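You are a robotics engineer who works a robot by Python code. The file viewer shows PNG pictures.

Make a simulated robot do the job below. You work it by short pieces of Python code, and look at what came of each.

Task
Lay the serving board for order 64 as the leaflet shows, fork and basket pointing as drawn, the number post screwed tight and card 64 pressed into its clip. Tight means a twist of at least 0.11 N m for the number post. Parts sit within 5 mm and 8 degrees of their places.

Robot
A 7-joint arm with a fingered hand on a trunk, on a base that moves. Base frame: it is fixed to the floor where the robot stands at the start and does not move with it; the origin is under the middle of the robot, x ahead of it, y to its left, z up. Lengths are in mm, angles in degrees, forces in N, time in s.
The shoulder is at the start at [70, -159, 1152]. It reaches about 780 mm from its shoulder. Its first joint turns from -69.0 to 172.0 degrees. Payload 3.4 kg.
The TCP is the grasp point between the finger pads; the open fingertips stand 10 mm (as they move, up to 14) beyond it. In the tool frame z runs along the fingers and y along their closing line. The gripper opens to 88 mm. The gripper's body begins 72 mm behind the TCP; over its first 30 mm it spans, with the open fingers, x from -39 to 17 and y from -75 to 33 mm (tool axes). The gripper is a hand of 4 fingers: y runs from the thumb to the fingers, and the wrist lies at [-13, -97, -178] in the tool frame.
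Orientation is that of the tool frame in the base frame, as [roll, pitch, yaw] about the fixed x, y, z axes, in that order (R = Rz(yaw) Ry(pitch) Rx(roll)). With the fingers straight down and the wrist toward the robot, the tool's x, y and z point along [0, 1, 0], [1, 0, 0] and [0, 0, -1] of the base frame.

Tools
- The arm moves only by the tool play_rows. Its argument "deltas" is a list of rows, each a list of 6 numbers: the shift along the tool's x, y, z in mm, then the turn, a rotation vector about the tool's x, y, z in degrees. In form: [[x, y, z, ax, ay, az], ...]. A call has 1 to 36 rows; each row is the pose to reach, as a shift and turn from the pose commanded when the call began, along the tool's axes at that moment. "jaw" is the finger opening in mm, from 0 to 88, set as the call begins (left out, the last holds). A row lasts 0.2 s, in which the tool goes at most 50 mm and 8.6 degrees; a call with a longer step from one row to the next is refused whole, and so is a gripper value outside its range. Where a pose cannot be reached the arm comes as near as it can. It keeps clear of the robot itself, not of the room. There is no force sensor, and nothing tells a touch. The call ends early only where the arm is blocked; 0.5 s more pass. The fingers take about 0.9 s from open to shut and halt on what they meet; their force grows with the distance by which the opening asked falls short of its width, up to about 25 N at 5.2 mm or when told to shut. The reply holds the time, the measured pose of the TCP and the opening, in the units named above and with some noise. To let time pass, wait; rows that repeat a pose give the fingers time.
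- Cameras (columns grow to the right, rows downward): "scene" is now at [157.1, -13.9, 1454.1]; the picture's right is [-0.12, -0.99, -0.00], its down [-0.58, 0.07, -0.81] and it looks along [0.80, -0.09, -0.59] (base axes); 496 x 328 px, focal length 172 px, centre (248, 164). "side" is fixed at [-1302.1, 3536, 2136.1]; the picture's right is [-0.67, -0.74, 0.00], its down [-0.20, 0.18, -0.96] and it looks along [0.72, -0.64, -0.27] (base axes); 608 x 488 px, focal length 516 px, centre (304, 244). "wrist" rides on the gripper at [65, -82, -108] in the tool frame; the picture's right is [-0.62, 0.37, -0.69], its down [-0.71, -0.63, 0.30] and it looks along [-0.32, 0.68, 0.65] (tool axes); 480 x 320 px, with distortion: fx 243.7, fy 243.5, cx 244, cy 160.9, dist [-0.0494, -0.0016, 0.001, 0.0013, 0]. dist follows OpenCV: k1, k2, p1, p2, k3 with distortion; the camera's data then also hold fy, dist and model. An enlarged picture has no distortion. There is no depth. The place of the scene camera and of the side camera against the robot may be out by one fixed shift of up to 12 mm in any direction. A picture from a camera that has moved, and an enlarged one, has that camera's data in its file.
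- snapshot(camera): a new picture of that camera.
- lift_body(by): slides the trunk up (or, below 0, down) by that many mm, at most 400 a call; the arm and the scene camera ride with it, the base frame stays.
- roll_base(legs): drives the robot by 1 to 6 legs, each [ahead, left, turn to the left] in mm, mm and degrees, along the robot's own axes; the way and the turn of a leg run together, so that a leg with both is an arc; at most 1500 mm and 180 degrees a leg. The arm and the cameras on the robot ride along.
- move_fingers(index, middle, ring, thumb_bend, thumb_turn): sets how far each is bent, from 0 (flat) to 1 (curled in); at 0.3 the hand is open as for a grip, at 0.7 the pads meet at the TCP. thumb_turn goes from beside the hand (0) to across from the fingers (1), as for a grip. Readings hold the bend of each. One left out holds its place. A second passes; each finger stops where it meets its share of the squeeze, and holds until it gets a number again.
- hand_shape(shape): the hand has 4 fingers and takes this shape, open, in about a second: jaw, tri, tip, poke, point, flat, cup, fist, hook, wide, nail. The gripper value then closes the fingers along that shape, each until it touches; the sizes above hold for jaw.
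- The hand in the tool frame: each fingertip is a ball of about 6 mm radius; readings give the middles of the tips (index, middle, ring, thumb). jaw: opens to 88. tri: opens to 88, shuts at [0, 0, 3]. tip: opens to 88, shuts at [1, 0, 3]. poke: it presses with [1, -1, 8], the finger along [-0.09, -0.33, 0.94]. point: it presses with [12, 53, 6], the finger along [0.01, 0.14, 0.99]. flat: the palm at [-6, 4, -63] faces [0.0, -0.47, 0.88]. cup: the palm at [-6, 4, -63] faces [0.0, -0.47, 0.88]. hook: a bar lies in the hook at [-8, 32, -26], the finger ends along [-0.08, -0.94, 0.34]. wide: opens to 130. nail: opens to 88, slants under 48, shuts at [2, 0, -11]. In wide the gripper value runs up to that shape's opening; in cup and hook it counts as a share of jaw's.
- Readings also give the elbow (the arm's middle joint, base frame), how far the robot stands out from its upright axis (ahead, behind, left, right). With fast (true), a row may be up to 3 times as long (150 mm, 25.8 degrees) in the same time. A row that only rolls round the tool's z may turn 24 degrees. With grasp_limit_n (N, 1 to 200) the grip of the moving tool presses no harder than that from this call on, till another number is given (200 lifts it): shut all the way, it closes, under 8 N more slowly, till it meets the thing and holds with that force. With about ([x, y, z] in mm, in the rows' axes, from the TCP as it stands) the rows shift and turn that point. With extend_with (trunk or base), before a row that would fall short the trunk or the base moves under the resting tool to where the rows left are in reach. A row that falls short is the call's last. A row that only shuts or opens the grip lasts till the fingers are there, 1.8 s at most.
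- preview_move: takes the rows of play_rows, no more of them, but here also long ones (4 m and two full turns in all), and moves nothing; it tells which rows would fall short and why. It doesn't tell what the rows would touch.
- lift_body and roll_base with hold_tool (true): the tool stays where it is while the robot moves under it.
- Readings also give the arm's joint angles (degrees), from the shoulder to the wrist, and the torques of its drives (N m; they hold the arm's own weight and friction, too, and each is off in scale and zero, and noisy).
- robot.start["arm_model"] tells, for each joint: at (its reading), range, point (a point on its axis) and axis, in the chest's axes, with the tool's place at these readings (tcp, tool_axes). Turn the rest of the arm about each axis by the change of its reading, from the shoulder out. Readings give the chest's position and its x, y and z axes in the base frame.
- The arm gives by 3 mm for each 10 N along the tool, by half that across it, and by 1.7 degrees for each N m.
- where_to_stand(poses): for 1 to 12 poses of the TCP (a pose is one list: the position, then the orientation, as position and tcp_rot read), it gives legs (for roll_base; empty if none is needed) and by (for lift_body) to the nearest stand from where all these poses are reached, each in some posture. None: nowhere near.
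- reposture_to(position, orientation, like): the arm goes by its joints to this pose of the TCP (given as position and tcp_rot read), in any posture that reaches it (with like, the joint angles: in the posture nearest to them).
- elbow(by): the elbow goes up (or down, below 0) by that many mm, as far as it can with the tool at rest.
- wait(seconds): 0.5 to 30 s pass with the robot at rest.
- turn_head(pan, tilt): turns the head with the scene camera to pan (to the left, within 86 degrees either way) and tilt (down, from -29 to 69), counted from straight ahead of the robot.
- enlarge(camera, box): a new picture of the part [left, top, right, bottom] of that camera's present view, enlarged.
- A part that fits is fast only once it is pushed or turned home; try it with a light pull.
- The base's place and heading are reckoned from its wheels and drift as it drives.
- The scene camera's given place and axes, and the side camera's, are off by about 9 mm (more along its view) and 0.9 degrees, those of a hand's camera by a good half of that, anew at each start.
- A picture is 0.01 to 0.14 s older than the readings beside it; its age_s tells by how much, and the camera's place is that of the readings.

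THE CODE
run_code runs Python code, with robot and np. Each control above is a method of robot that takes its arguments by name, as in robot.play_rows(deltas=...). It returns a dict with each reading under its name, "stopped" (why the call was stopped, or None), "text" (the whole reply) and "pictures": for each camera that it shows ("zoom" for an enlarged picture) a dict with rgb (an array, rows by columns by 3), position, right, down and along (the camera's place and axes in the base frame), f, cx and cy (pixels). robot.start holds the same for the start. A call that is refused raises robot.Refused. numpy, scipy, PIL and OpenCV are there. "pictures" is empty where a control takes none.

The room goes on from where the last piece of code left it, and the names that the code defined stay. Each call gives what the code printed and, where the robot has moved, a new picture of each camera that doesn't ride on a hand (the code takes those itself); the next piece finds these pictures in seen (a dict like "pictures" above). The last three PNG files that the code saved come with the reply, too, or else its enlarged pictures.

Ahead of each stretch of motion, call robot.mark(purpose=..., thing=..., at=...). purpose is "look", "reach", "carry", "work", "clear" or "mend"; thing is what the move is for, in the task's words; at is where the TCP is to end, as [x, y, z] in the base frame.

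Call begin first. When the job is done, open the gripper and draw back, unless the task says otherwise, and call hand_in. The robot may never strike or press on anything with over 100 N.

Request:
begin()

```text
The code runs in /workdir/runs/start0.
time: 0.0
position: [435.4, -94.9, 1366.9]
tcp_rot: [-179.9, -0.1, 90.0]
width: 87.8
shape: jaw
bend: [0.3, 0.3, 0.3, 0.3, 0.97]
fingertips: [[4.9, 48.7, 1.9], [-9.6, 50.6, 3.7], [-22.2, 49.7, 0.1], [-0.2, -49.9, 1.0]]
joint angles: [169.6, 26.7, 51.6, 78.7, -50.3, -84.4, 37.0]
joint torques: [4.66, -2.08, 3.05, -3.17, -0.24, 0.32, -0.01]
elbow: [135.4, -263.8, 1403.4]
trunk travel left (down, up): [-775.0, 65.0]
robot x, y, heading: [1.1, 3.5, 0.0]
stands out: [499.0, 225.0, 226.0, 343.0]
chest position: [-0.3, -1.5, 1152.9]
chest axes: [[1.0, 0.0, -0.0002], [0.0, 1.0, 0.001], [0.0002, -0.001, 1.0]]
head pan, tilt: [-6.6, 36.0]
at 0 s; pictures: scene, side
```

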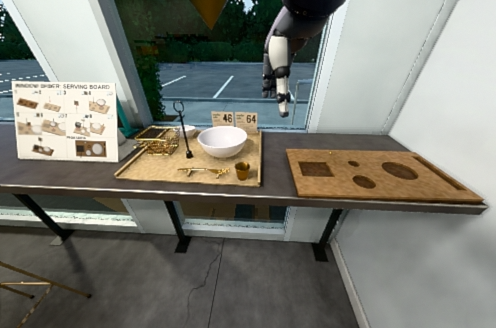

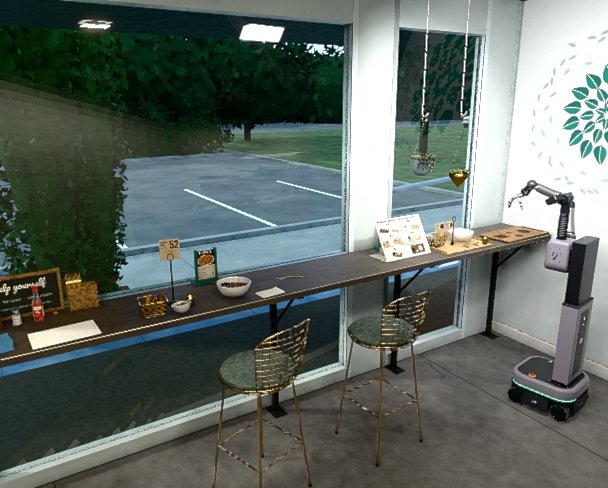

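```python
from PIL import Image
import os, json
print(robot.start.keys())
print({k:v for k,v in robot.start.items() if k not in('pictures','text')})
def save(p,name,scale=1):
    im=Image.fromarray(p['rgb'])
    if scale!=1: im=im.resize((int(im.width*scale),int(im.height*scale)),Image.LANCZOS)
    im.save(name)
def zoom(cam,box,name=None):
    r=robot.enlarge(camera=cam,box=box)
    p=r['pictures']['zoom']
    if name: save(p,name)
    return p
z1=zoom('scene',[8,75,128,170],'z1.png')
z2=zoom('scene',[108,90,273,195],'z2.png')
z3=zoom('scene',[278,130,493,220],'z3.png')
for z in (z1,z2,z3): print(z['rgb'].shape,{k:v for k,v in z.items() if k!='rgb'})
```

```text
dict_keys(['stopped', 'text', 'time', 'position', 'tcp_rot', 'width', 'shape', 'bend', 'fingertips', 'joint angles', 'joint torques', 'elbow', 'trunk travel left (down, up)', 'robot x, y, heading', 'stands out', 'chest position', 'chest axes', 'head pan, tilt', 'pictures', 'arm_model'])
{'stopped': None, 'time': 0.0, 'position': [435.4, -94.9, 1366.9], 'tcp_rot': [-179.9, -0.1, 90.0], 'width': 87.8, 'shape': 'jaw', 'bend': [0.3, 0.3, 0.3, 0.3, 0.97], 'fingertips': [[4.9, 48.7, 1.9], [-9.6, 50.6, 3.7], [-22.2, 49.7, 0.1], [-0.2, -49.9, 1.0]], 'joint angles': [169.6, 26.7, 51.6, 78.7, -50.3, -84.4, 37.0], 'joint torques': [4.66, -2.08, 3.05, -3.17, -0.24, 0.32, -0.01], 'elbow': [135.4, -263.8, 1403.4], 'trunk travel left (down, up)': [-775.0, 65.0], 'robot x, y, heading': [1.1, 3.5, 0.0], 'stands out': [499.0, 225.0, 226.0, 343.0], 'chest position': [-0.3, -1.5, 1152.9], 'chest axes': [[1.0, 0.0, -0.0002], [0.0, 1.0, 0.001], [0.0002, -0.001, 1.0]], 'head pan, tilt': [-6.6, 36.0], 'arm_model': {'at': [169.6, 26.67, 51.57, 78.75, -50.3, -84.36, 36.99], 'range': [[-66.0, 170.0], [-23.0, 147.0], [-147.0, 147.0], [2.0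, 144.0], [-164.0, 164.0], [-115.0, 115.0], [-172.0, 172.0]], 'point': [[69.8, -91.0, 0.4], [69.8, -157.6, 0.4], [83.3, -195.2, 74.2], [134.2, -262.9, 253.1], [199.7, -223.3, 313.8], [337.5, -104.2, 393.4], [370.7, -104.2, 349.5]], 'axis': [[0.0, -1.0, 0.001], [0.9836, -0.0002, -0.1804], [0.1612, -0.448, 0.8794], [-0.7202, 0.5558, 0.4152], [0.6932, 0.5994, 0.4002], [0.4804, -0.7982, 0.3634], [0.6028, -0.0004, -0.7979]], 'slides': [False, False, False, False, False, False, False], 'tcp': [434.6, -91.7, 215.7], 'tool_axes': [[-0.0004, 1.0, -0.0009], [1.0, 0.0004, 0.0012], [0.0012, -0.0009, -1.0]]}}
(328, 496, 3) {'position': array([ 157.1,  -13.9, 1454.1]), 'right': array([-0.1156, -0.9933, -0.001 ]), 'down': array([-0.5846,  0.0689, -0.8084]), 'along': array([ 0.803 , -0.0929, -0.5886]), 'f': 592.6, 'cx': 856.3, 'cy': 307.3, 'age_s': 0.026}
(328, 496, 3) {'position': array([ 157.1,  -13.9, 1454.1]), 'right': array([-0.1156, -0.9933, -0.001 ]), 'down': array([-0.5846,  0.0689, -0.8084]), 'along': array([ 0.803 , -0.0929, -0.5886]), 'f': 515.9, 'cx': 420.8, 'cy': 228.6, 'age_s': 0.026}
(328, 496, 3) {'position': array([ 157.1,  -13.9, 1454.1]), 'right': array([-0.1156, -0.9933, -0.001 ]), 'down': array([-0.5846,  0.0689, -0.8084]), 'along': array([ 0.803 , -0.0929, -0.5886]), 'f': 395.9, 'cx': -69.2, 'cy': 138.6, 'age_s': 0.026}
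at 0 s; pictures: z1.png, z2.png, z3.png
```

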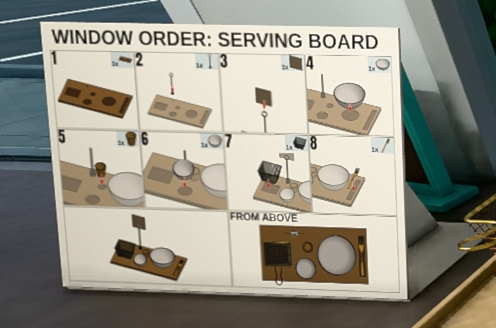

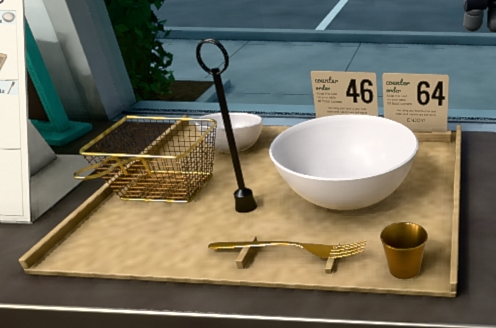

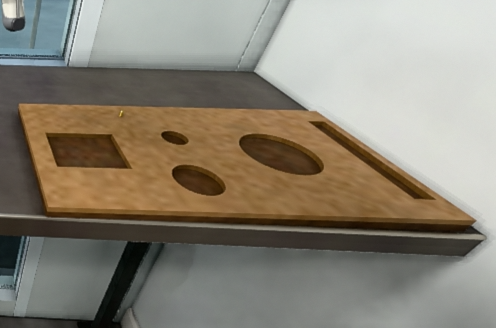

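```python
a=zoom('scene',[12,85,78,128]); b=zoom('scene',[55,85,121,128]); c=zoom('scene',[12,107,78,150]); d=zoom('scene',[55,107,121,150]); e=zoom('scene',[66,132,116,165]); f=zoom('scene',[18,132,68,165])
def grid(ps,name,cols=2,scale=1.6):
    ims=[Image.fromarray(p['rgb'] if isinstance(p,dict) else p) for p in ps]
    w,h=ims[0].size; w=int(w*scale);h=int(h*scale)
    rows=(len(ims)+cols-1)//cols
    G=Image.new('RGB',(w*cols,h*rows))
    for i,im in enumerate(ims): G.paste(im.resize((w,h),Image.BICUBIC),((i%cols)*w,(i//cols)*h))
    G.save(name)
grid([a,b,c,d],'g1.png'); grid([e,f],'g2.png')
print(a['f'],e['f'])
```

```text
1289.8 1702.6
at 0 s; pictures: g1.png, g2.png
```

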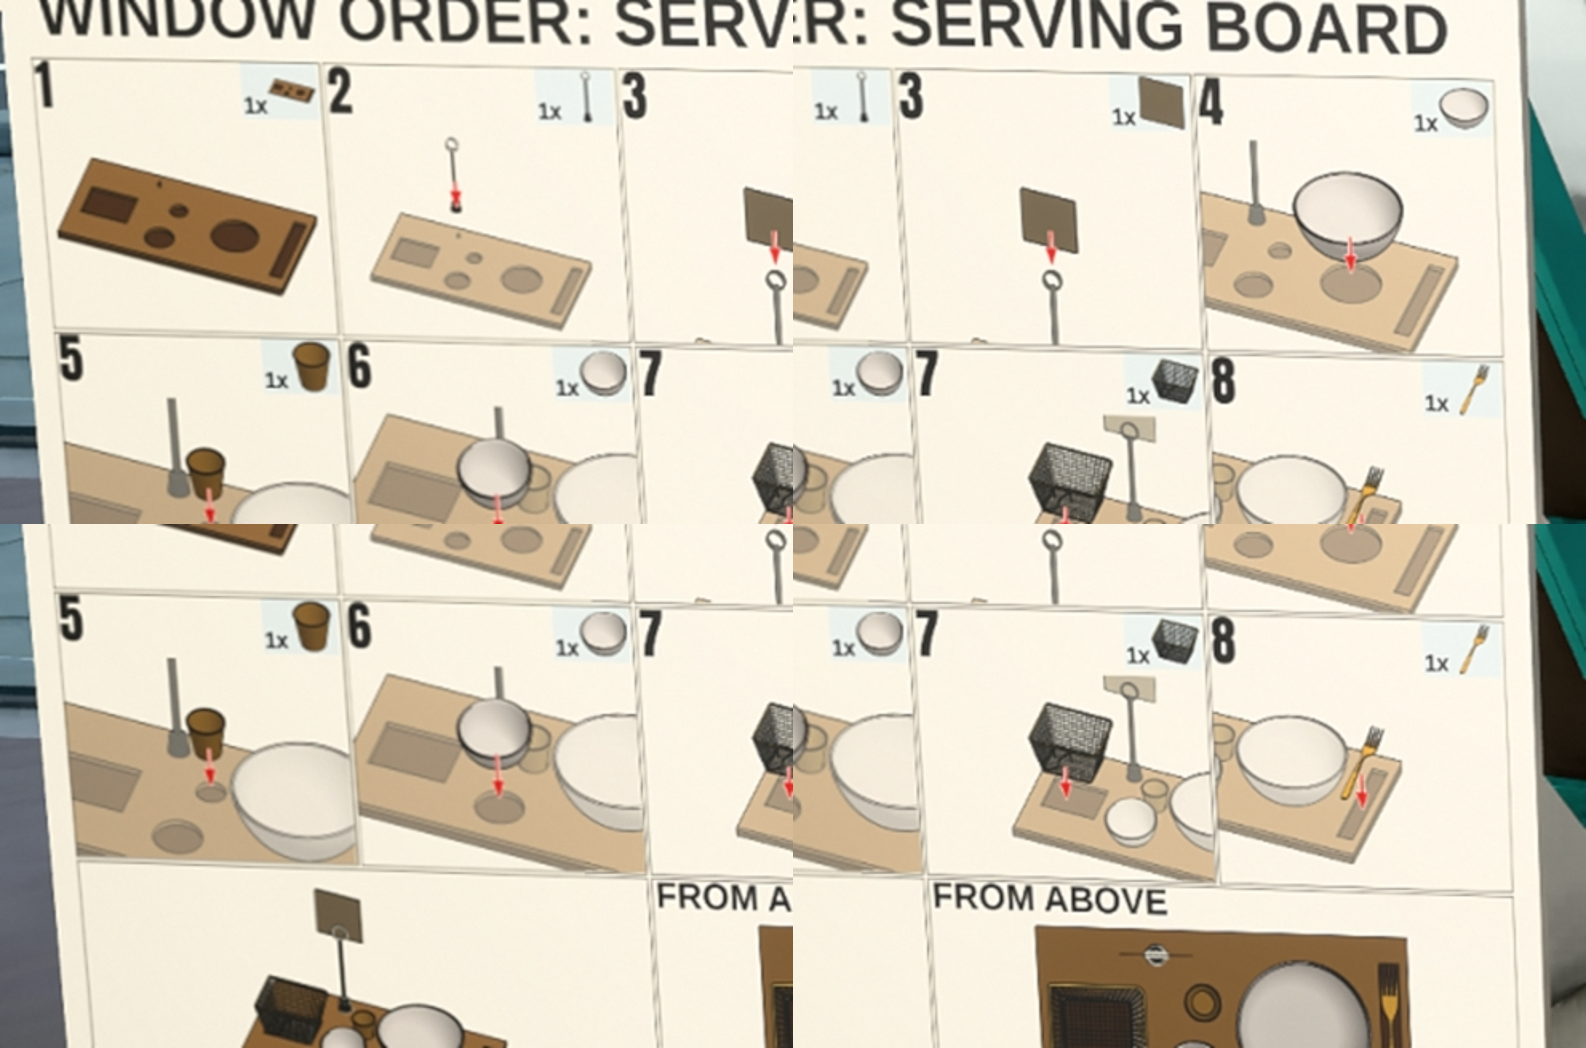

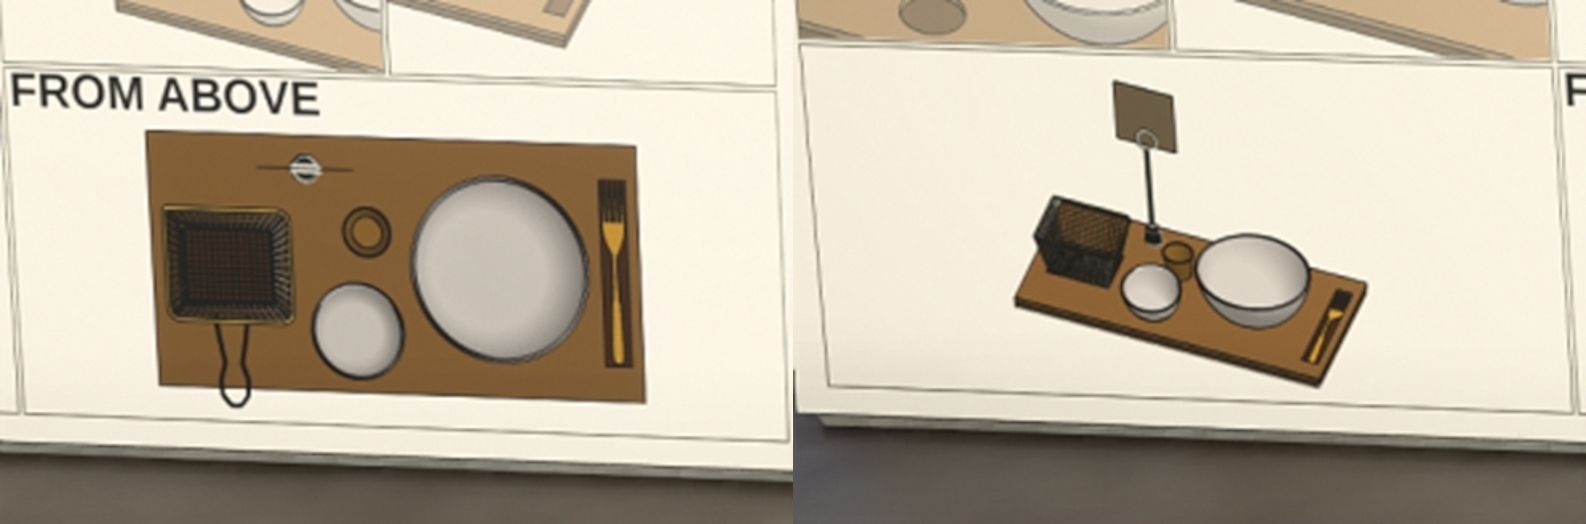

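```python
Z={}
Z['post']=zoom('scene',[140,97,230,164]); Z['basket']=zoom('scene',[120,118,190,164]); Z['cards']=zoom('scene',[200,103,270,149]); Z['fork']=zoom('scene',[172,150,258,190])
Z['stud']=zoom('scene',[290,140,370,193]); Z['rb']=zoom('scene',[375,140,490,215])
grid([Z['post'],Z['basket'],Z['cards'],Z['fork']],'g1.png'); grid([Z['stud'],Z['rb']],'g2.png')
s1=zoom('side',[400,195,560,275]); s2=zoom('side',[410,205,490,265]); 
w=robot.snapshot(camera='wrist')['pictures']['wrist']; print({k:v for k,v in w.items() if k!='rgb'})
grid([s1,s2,w],'g3.png',scale=1.3)
```

```text
{'position': array([ 352.1,  -29. , 1474.8]), 'right': array([ 0.3689, -0.6203,  0.6922]), 'down': array([-0.6295, -0.7147, -0.305 ]), 'along': array([ 0.6839, -0.3232, -0.6541]), 'f': 243.7, 'cx': 244.0, 'cy': 160.9, 'fy': 243.5, 'dist': array([-0.0494, -0.0016,  0.001 ,  0.0013,  0.    ]), 'model': 'radial', 'age_s': 0.025}
at 0 s; pictures: g1.png, g2.png, g3.png
```

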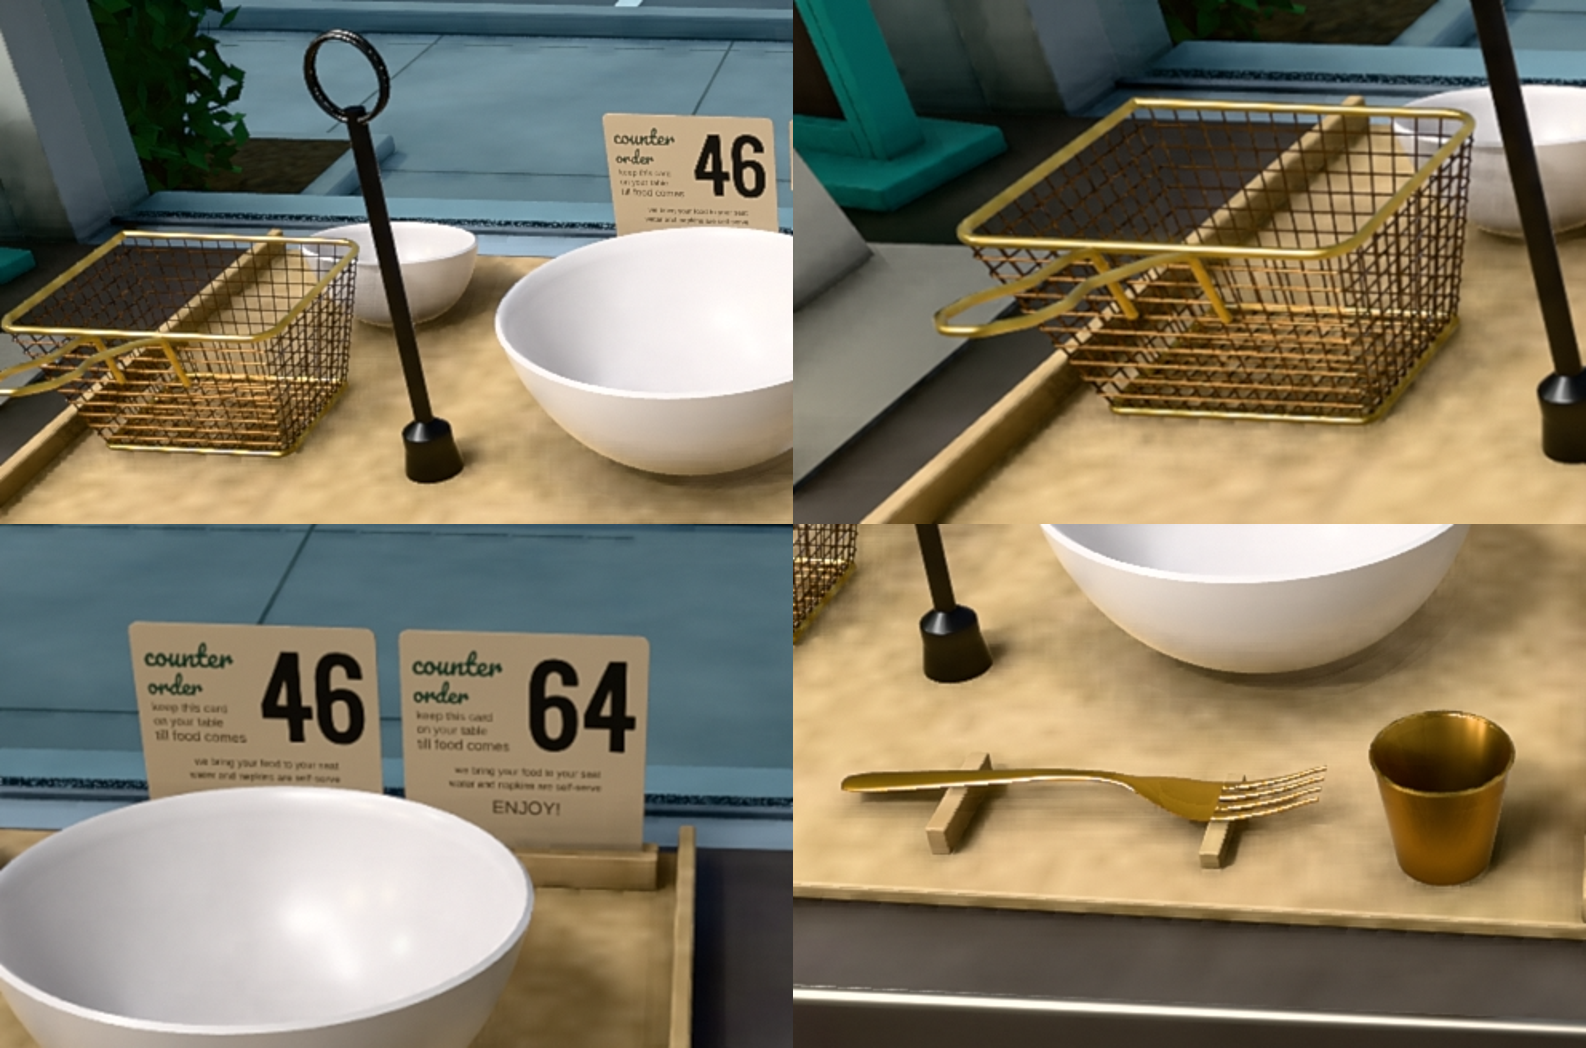

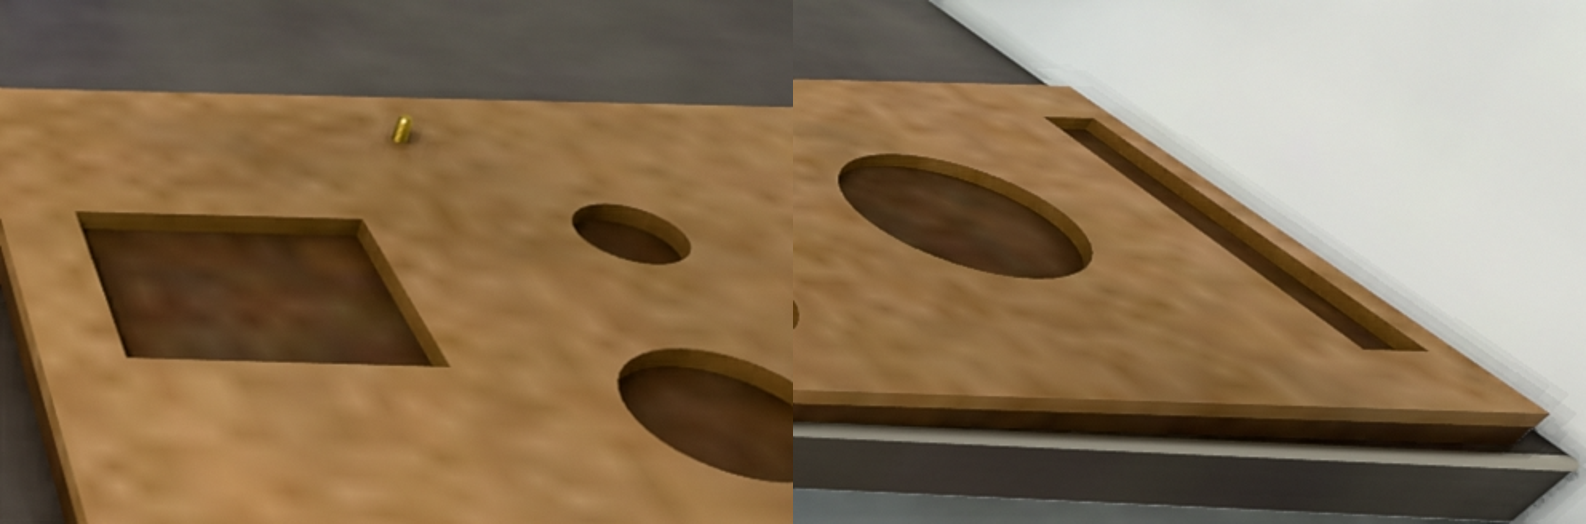

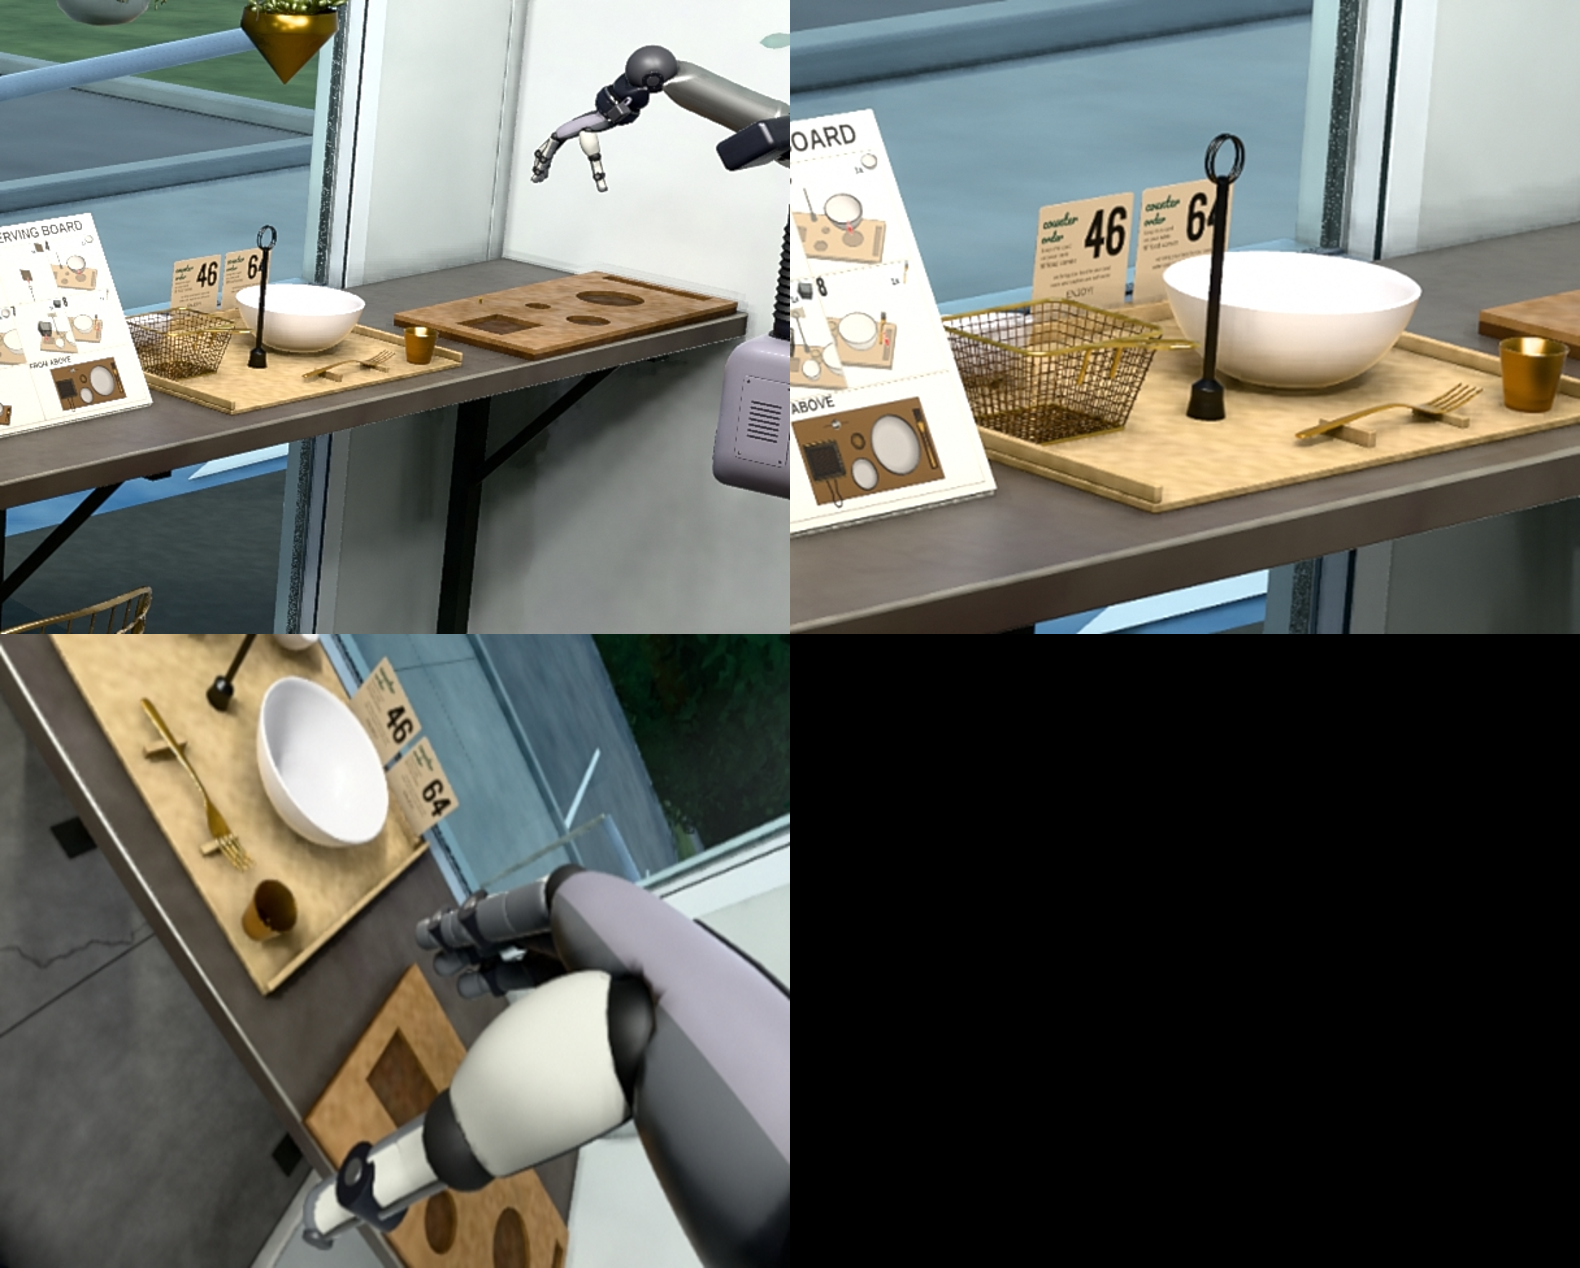

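```python
import cv2
from PIL import ImageDraw
from scipy.spatial.transform import Rotation as Rot
from scipy.optimize import least_squares
np.set_printoptions(precision=1,suppress=True,linewidth=160)
def camR(p):
    M=np.array([p['right'],p['down'],p['along']],float).T
    U,_,Vt=np.linalg.svd(M); return U@Vt
def ray(p,u,v):
    if 'dist' in p and p['dist'] is not None:
        K=np.array([[p['f'],0,p['cx']],[0,p.get('fy',p['f']),p['cy']],[0,0,1]])
        x,y=cv2.undistortPoints(np.array([[[u,v]]],float),K,np.array(p['dist'],float))[0,0]
    else: x,y=(u-p['cx'])/p['f'],(v-p['cy'])/p['f']
    d=camR(p)@np.array([x,y,1.]); return np.array(p['position'],float),d/np.linalg.norm(d)
def proj(p,X):
    X=np.atleast_2d(np.array(X,float)); c=(X-p['position'])@camR(p)
    x=c[:,0]/c[:,2]; y=c[:,1]/c[:,2]
    if 'dist' in p and p['dist'] is not None:
        k1,k2,p1,p2,k3=p['dist']; r2=x*x+y*y; s=1+k1*r2+k2*r2**2+k3*r2**3
        x,y=x*s+2*p1*x*y+p2*(r2+2*x*x), y*s+p1*(r2+2*y*y)+2*p2*x*y
    return np.c_[p['cx']+p['f']*x,p['cy']+p.get('fy',p['f'])*y]
def tri(obs):
    A=np.zeros((3,3));b=np.zeros(3);rs=[ray(*o) for o in obs]
    for o,d in rs: M=np.eye(3)-np.outer(d,d);A+=M;b+=M@o
    X=np.linalg.solve(A,b); return X,[round(float(np.linalg.norm(np.cross(X-o,d))),1) for o,d in rs]
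def onz(p,u,v,z):
    o,d=ray(p,u,v); return o+d*(z-o[2])/d[2]
def show(p,name,scale=2,step=50,pts=None,crop=None):
    im=Image.fromarray(p['rgb']); x0=y0=0
    if crop: im=im.crop(crop); x0,y0=crop[:2]
    W,H=im.size; im=im.resize((int(W*scale),int(H*scale)),Image.BICUBIC); d=ImageDraw.Draw(im)
    if step:
        for u in range((x0//step+1)*step,x0+W,step):
            d.text(((u-x0)*scale+2,2),str(u),fill=(255,255,0))
            for v in range((y0//step+1)*step,y0+H,step):
                a,b=(u-x0)*scale,(v-y0)*scale; d.line([a-3,b,a+3,b],fill=(0,255,255)); d.line([a,b-3,a,b+3],fill=(0,255,255))
        for v in range((y0//step+1)*step,y0+H,step): d.text((2,(v-y0)*scale),str(v),fill=(255,255,0))
    if pts is not None:
        for u,v in pts:
            a,b=(u-x0)*scale,(v-y0)*scale; d.ellipse([a-1.5,b-1.5,a+1.5,b+1.5],fill=(255,0,0))
    if name: im.save(name)
    return im
def tile(ims,name,cols=2):
    w=max(i.width for i in ims);h=max(i.height for i in ims); rows=(len(ims)+cols-1)//cols
    G=Image.new('RGB',(w*cols,h*rows))
    for i,im in enumerate(ims): G.paste(im,((i%cols)*w,(i//cols)*h))
    G.save(name)
# rough
k=1.3
pairs={'postbase':[(z2,245,206),(s2,(1205-790)/k,412/k),(w,218/k/1.2667,(700-634)/k/1.525)],
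'ringtop':[(z2,210,39),(s2,(1225-790)/k,135/k)],
'trayFL':[(z2,23,270),(s2,(1158-790)/k,508/k)],
'card64TR':[(z2,448,75),(s2,(1232-790)/k,180/k)],
'card46TL':[(z2,309,71),(s2,(1040-790)/k,207/k)],
'boardFL':[(z3,47,208),(s1,530/k,352/k)],
'boardBL':[(z3,19,104),(s1,394/k,315/k)],
'boardFR':[(z3,476,221),(s1,737/k,303/k)],
'stud':[(z3,121,116),(s1,480/k,302/k)],
}
for n,o in pairs.items(): print(n,*tri(o))
```

```text
postbase [ 768.2  150.9 1070.3] [6.9, 1.8, 5.8]
ringtop [ 769.2  151.1 1289.1] [2.3, 2.3]
trayFL [ 656.3  387.1 1067.7] [0.8, 0.8]
card64TR [ 941.8 -147.8 1176.7] [3.6, 3.6]
card46TL [ 981.7   68.7 1179.6] [4.9, 4.9]
boardFL [ 504.8 -205.9 1078.1] [3.5, 3.5]
boardBL [ 762.6 -246.8 1080. ] [4.0, 4.0]
boardFR [ 403.7 -699.5 1095. ] [0.9, 0.9]
stud [ 696.5 -407.2 1086. ] [5.8, 5.8]
at 0 s; pictures: none, as the robot has not moved
```

```python
import time
h1=zoom('scene',[230,50,330,120]); h2=zoom('side',[495,175,575,239]); h3=zoom('side',[470,205,560,277])
tile([show(h1,None,1.6),show(h2,None,1.3),show(h3,None,1.3),show(z3,None,1.6)],'g1.png')
for n,(u,v) in dict(wallback=(254,72),wallfront=(486,237),edgeL=(0,214)).items(): print(n,onz(z3,u,v,1060))
for n,(u,v) in dict(FL=(47,208),BL=(19,104),FR=(476,221),BR=(316,112),s1=(309,121),s2=(325,122),s3=(436,198),s4=(416,198)).items(): print(n,onz(z3,u,v,1082))
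```

```text
wallback [ 858.4 -809.4 1060. ]
wallfront [ 404.  -745.7 1060. ]
edgeL [ 513.4 -148.3 1060. ]
FL [ 496.6 -203.5 1082. ]
BL [ 751.9 -243.8 1082. ]
FR [ 413.3 -723.7 1082. ]
BR [ 664.4 -753.5 1082. ]
s1 [ 640.  -716.1 1082. ]
s2 [ 634.1 -740.2 1082. ]
s3 [ 454.2 -720.2 1082. ]
s4 [ 457.2 -694.  1082. ]
at 0 s; pictures: g1.png
```

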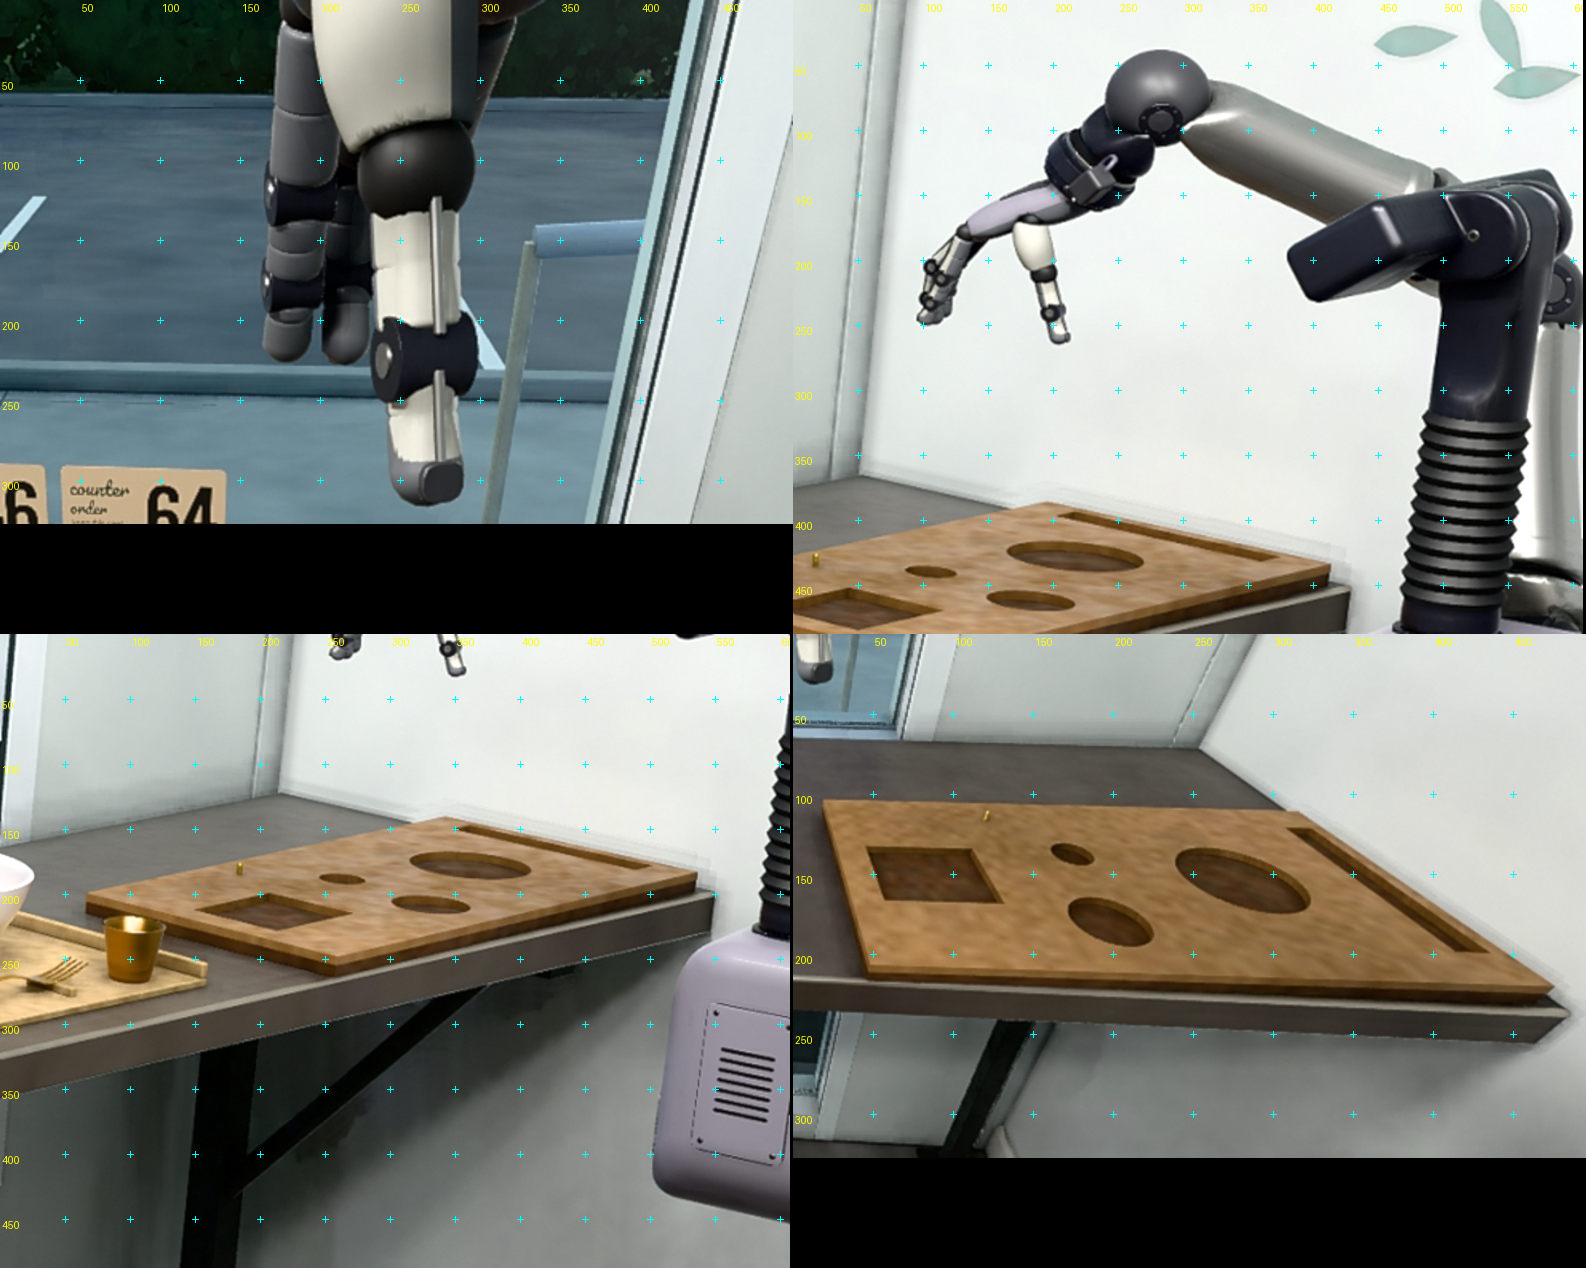

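```python
SZ={'scene':(496,328),'side':(608,488),'wrist':(480,320)}
def hires(cam,box=None,k=6):
    W,H=SZ[cam]; 
    if box is None: box=[0,0,W,H]
    tw,th=W/k,H/k
    nx=max(1,int(np.ceil((box[2]-box[0]-2)/(tw-3)))); ny=max(1,int(np.ceil((box[3]-box[1]-2)/(th-3))))
    xs=np.linspace(box[0],max(box[0],box[2]-tw),nx); ys=np.linspace(box[1],max(box[1],box[3]-th),ny)
    T=[]
    for y in ys:
        for x in xs:
            x=min(x,W-tw); y=min(y,H-th)
            r=robot.enlarge(camera=cam,box=[float(x),float(y),float(x+tw),float(y+th)]); T.append(r['pictures']['zoom'])
    f=float(np.median([t['f'] for t in T]))
    ext=np.array([[(-t['cx'])/t['f'],(-t['cy'])/t['f'],(W-t['cx'])/t['f'],(H-t['cy'])/t['f']] for t in T])
    x0,y0=ext[:,0].min(),ext[:,1].min(); x1,y1=ext[:,2].max(),ext[:,3].max()
    cx,cy=-x0*f,-y0*f; OW,OH=int((x1-x0)*f),int((y1-y0)*f)
    acc=np.zeros((OH,OW,3),np.float32); wt=np.zeros((OH,OW),np.float32)
    wy,wx=np.mgrid[0:H,0:W]; w0=(np.minimum(np.minimum(wx+1,W-wx),np.minimum(wy+1,H-wy)).clip(0,20)/20.).astype(np.float32)
    for t in T:
        s=f/t['f']; M=np.array([[s,0,cx-s*t['cx']],[0,s,cy-s*t['cy']]])
        ww=cv2.warpAffine(w0,M,(OW,OH)); acc+=cv2.warpAffine(t['rgb'].astype(np.float32),M,(OW,OH),borderMode=cv2.BORDER_REPLICATE)*ww[...,None]; wt+=ww
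    out=dict(rgb=(acc/np.maximum(wt,1e-6)[...,None]).clip(0,255).astype(np.uint8),f=f,cx=cx,cy=cy,cam=cam)
    for key in('position','right','down','along'): out[key]=np.mean([t[key] for t in T],0)
    out['spread']=[np.ptp([t[key] for t in T],0).max() for key in('position','along')]
    return out
r=robot.enlarge(camera='wrist',box=[0,0,80,53.33]); print(r.keys(),{k:v for k,v in r['pictures']['zoom'].items() if k!='rgb'})
t0=time.time()
S0=hires('scene',[100,60,496,220]); D0=hires('side',[400,175,560,265]); W0=hires('wrist',[0,0,400,320],k=4)
print(time.time()-t0)
for p in (S0,D0,W0): print(p['rgb'].shape,p['f'],p['cx'],p['cy'],p['spread'])
show(S0,'g1.png',0.66,200); show(D0,'g2.png',1.5,100); show(W0,'g3.png',0.9,100)
```

```text
dict_keys(['stopped', 'text', '4.80 times; it has an f, cx and cy of its own', 'pictures']) {'position': array([ 352.1,  -29. , 1474.8]), 'right': array([ 0.4, -0.6,  0.7]), 'down': array([-0.6, -0.7, -0.3]), 'along': array([ 0.7, -0.3, -0.7]), 'f': 1169.4, 'cx': 1299.0, 'cy': 858.1, 'age_s': 0.025}
28.218254566192627
(959, 2374, 3) 1029.2 887.5 623.6 [np.float64(0.0), np.float64(0.0)]
(540, 960, 3) 3098.0 -576.2 414.2 [np.float64(0.0), np.float64(0.0)]
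(1349, 1663, 3) 929.05 1032.2269391775424 681.5168554543214 [np.float64(0.0), np.float64(0.0)]
at 0 s; pictures: g1.png, g2.png, g3.png
```

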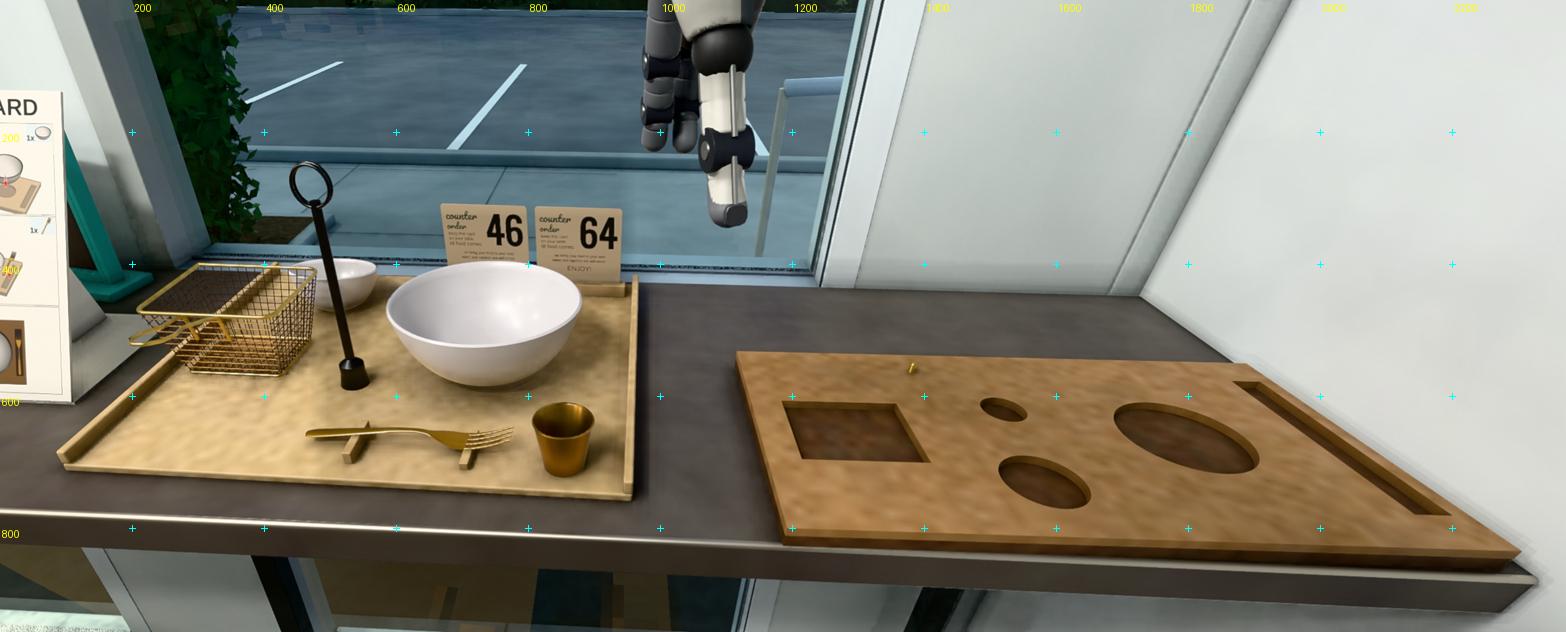

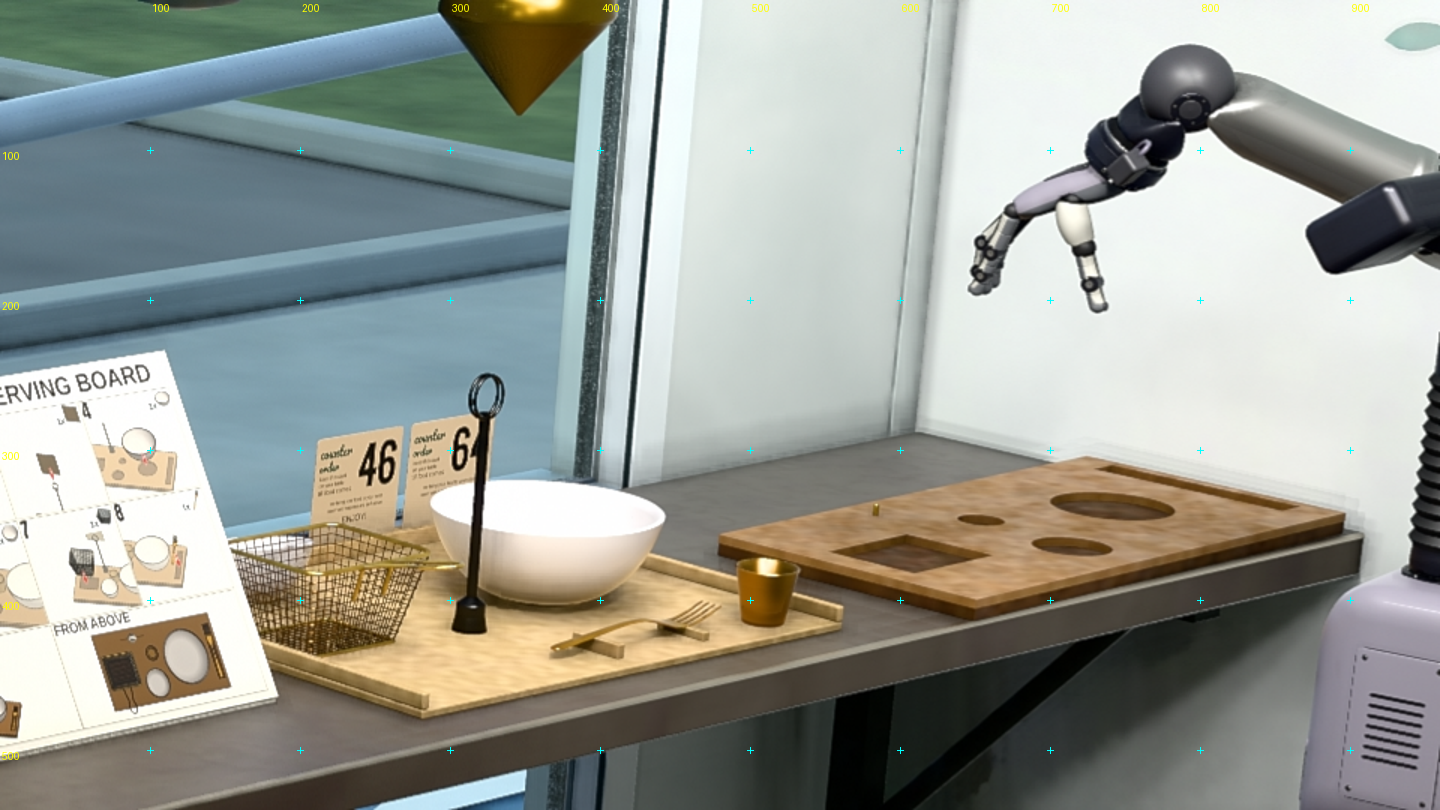

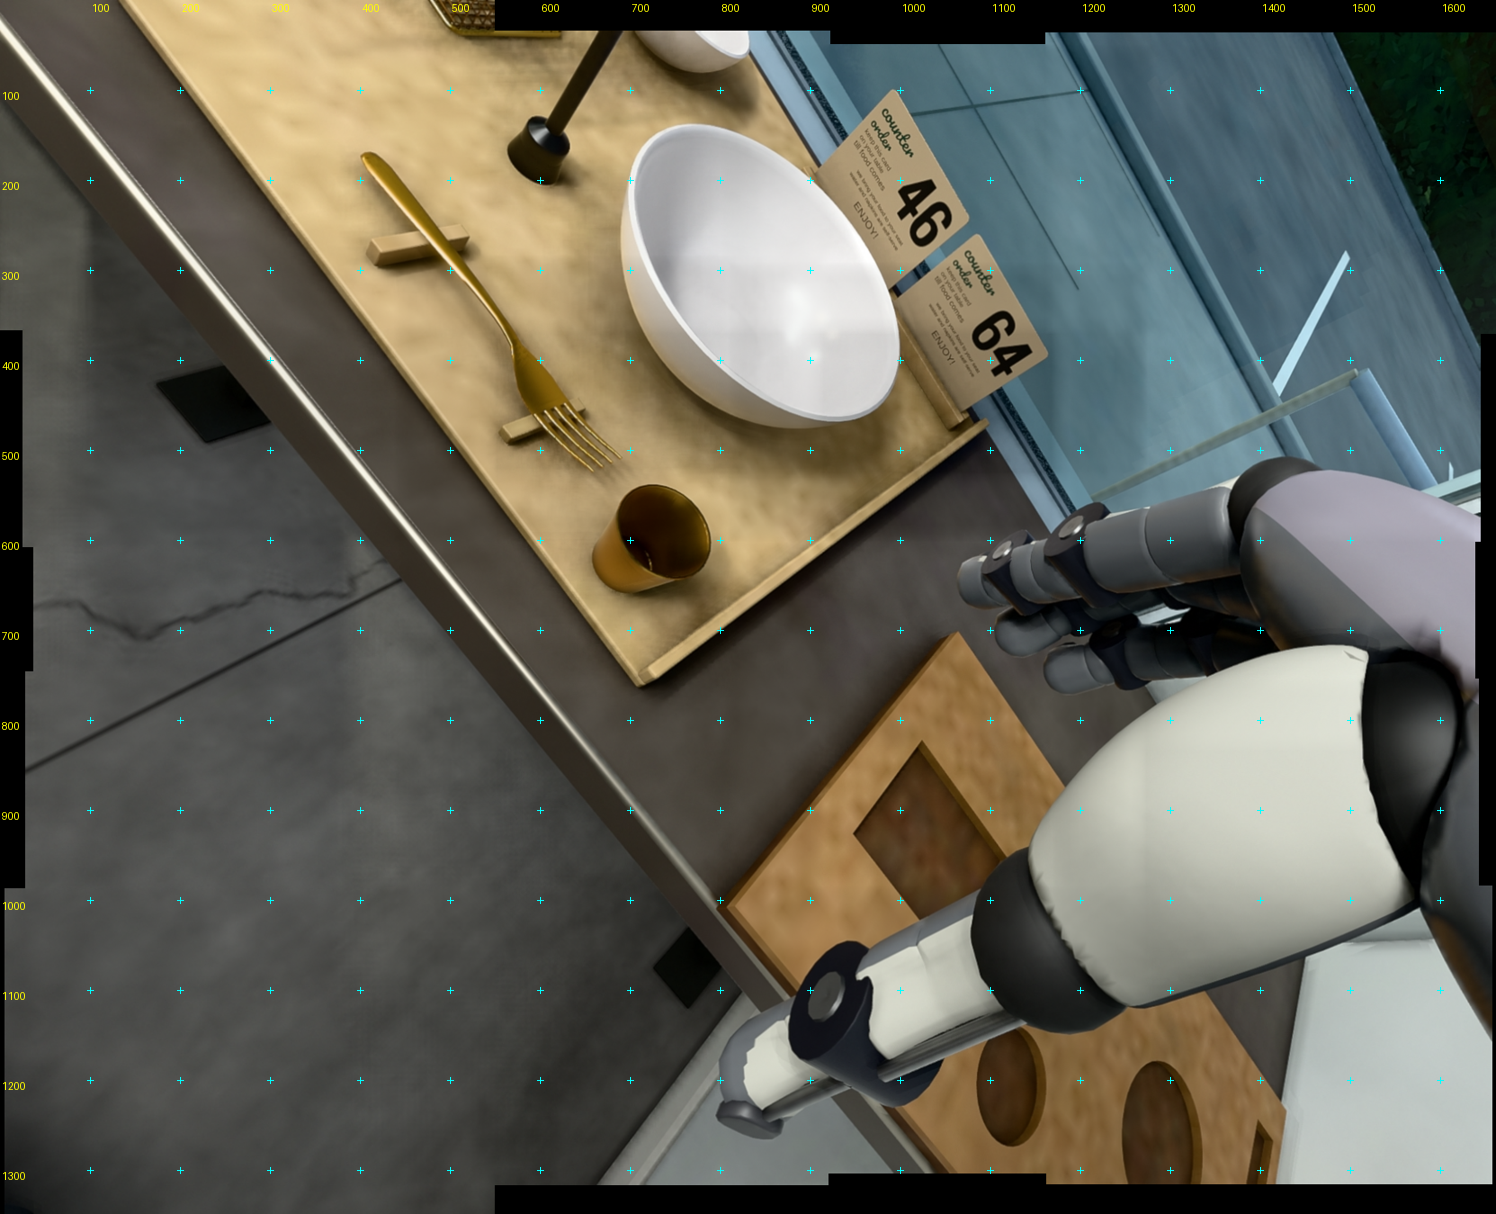

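```python
def patches(p,pts,name,half=20,scale=5,cols=8):
    ims=[]
    for n,(u,v) in pts.items():
        M=np.array([[scale,0,half*scale-scale*u],[0,scale,half*scale-scale*v]],float)
        im=Image.fromarray(cv2.warpAffine(p['rgb'],M,(2*half*scale,2*half*scale),flags=cv2.INTER_CUBIC)); d=ImageDraw.Draw(im); c=half*scale
        for a in (-1,1):
            d.line([c+a*6,c,c+a*25,c],fill=(255,0,0)); d.line([c,c+a*6,c,c+a*25],fill=(255,0,0))
        d.point([c,c],fill=(0,255,0)); d.text((2,2),n,fill=(0,255,255)); d.rectangle([0,0,2*c-1,2*c-1],outline=(0,0,0)); ims.append(im)
    if name: tile(ims,name,cols)
    return ims
def sc(d,k): return {n:(u/k,v/k) for n,(u,v) in d.items()}
oS0=sc(dict(bFL=(783,536),bBL=(736,351),bBR=(1246,363),bFR=(1521,551),rBL=(782,401),rBR=(896,404),rFR=(931,462),rFL=(801,460),sBL=(1233,381),sBR=(1259,382),sFR=(1452,515),sFL=(1415,514),stud=(913,364),c46TL=(440,204),c46TR=(526,205),c64TL=(535,207),c64TR=(622,209),wallB=(1140,296),wallF=(1537,579),index=(654,139),middle=(685,141),thumb=(728,208),trayFR=(632,495),ring=(307,161)),.66)
oD0=sc(dict(bFL=(973,604),bBL=(719,535),bBR=(1088,457),bFR=(1344,513),rBL=(833,552),rBR=(907,535),rFR=(991,554),rFL=(915,573),sBL=(1097,467),sBR=(1115,464),sFR=(1298,507),sFL=(1279,510),stud=(876,504),c46TL=(317,439),c46TR=(403,426),c64TL=(411,423),wallB=(917,432),wallF=(1362,534),thumb=(1098,303),index=(977,286),trayFR=(843,622),ring=(486,373)),1.5)
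oW0=sc(dict(bFL=(727,907),bBL=(958,632),bBR=(1286,1110),rBL=(922,740),rFL=(853,834),sBL=(1260,1120),sBR=(1272,1138),c46TL=(893,87),c46TR=(971,218),c64TL=(977,232),c64TR=(1049,355),index=(982,581),middle=(1019,632),ringf=(1068,669),thumb=(758,1095),trayFR=(642,684)),.9)
patches(S0,oS0,'g1.png'); patches(D0,oD0,'g2.png'); patches(W0,oW0,'g3.png',half=33,scale=3)
```

```text
at 0 s; pictures: g1.png, g2.png, g3.png
```

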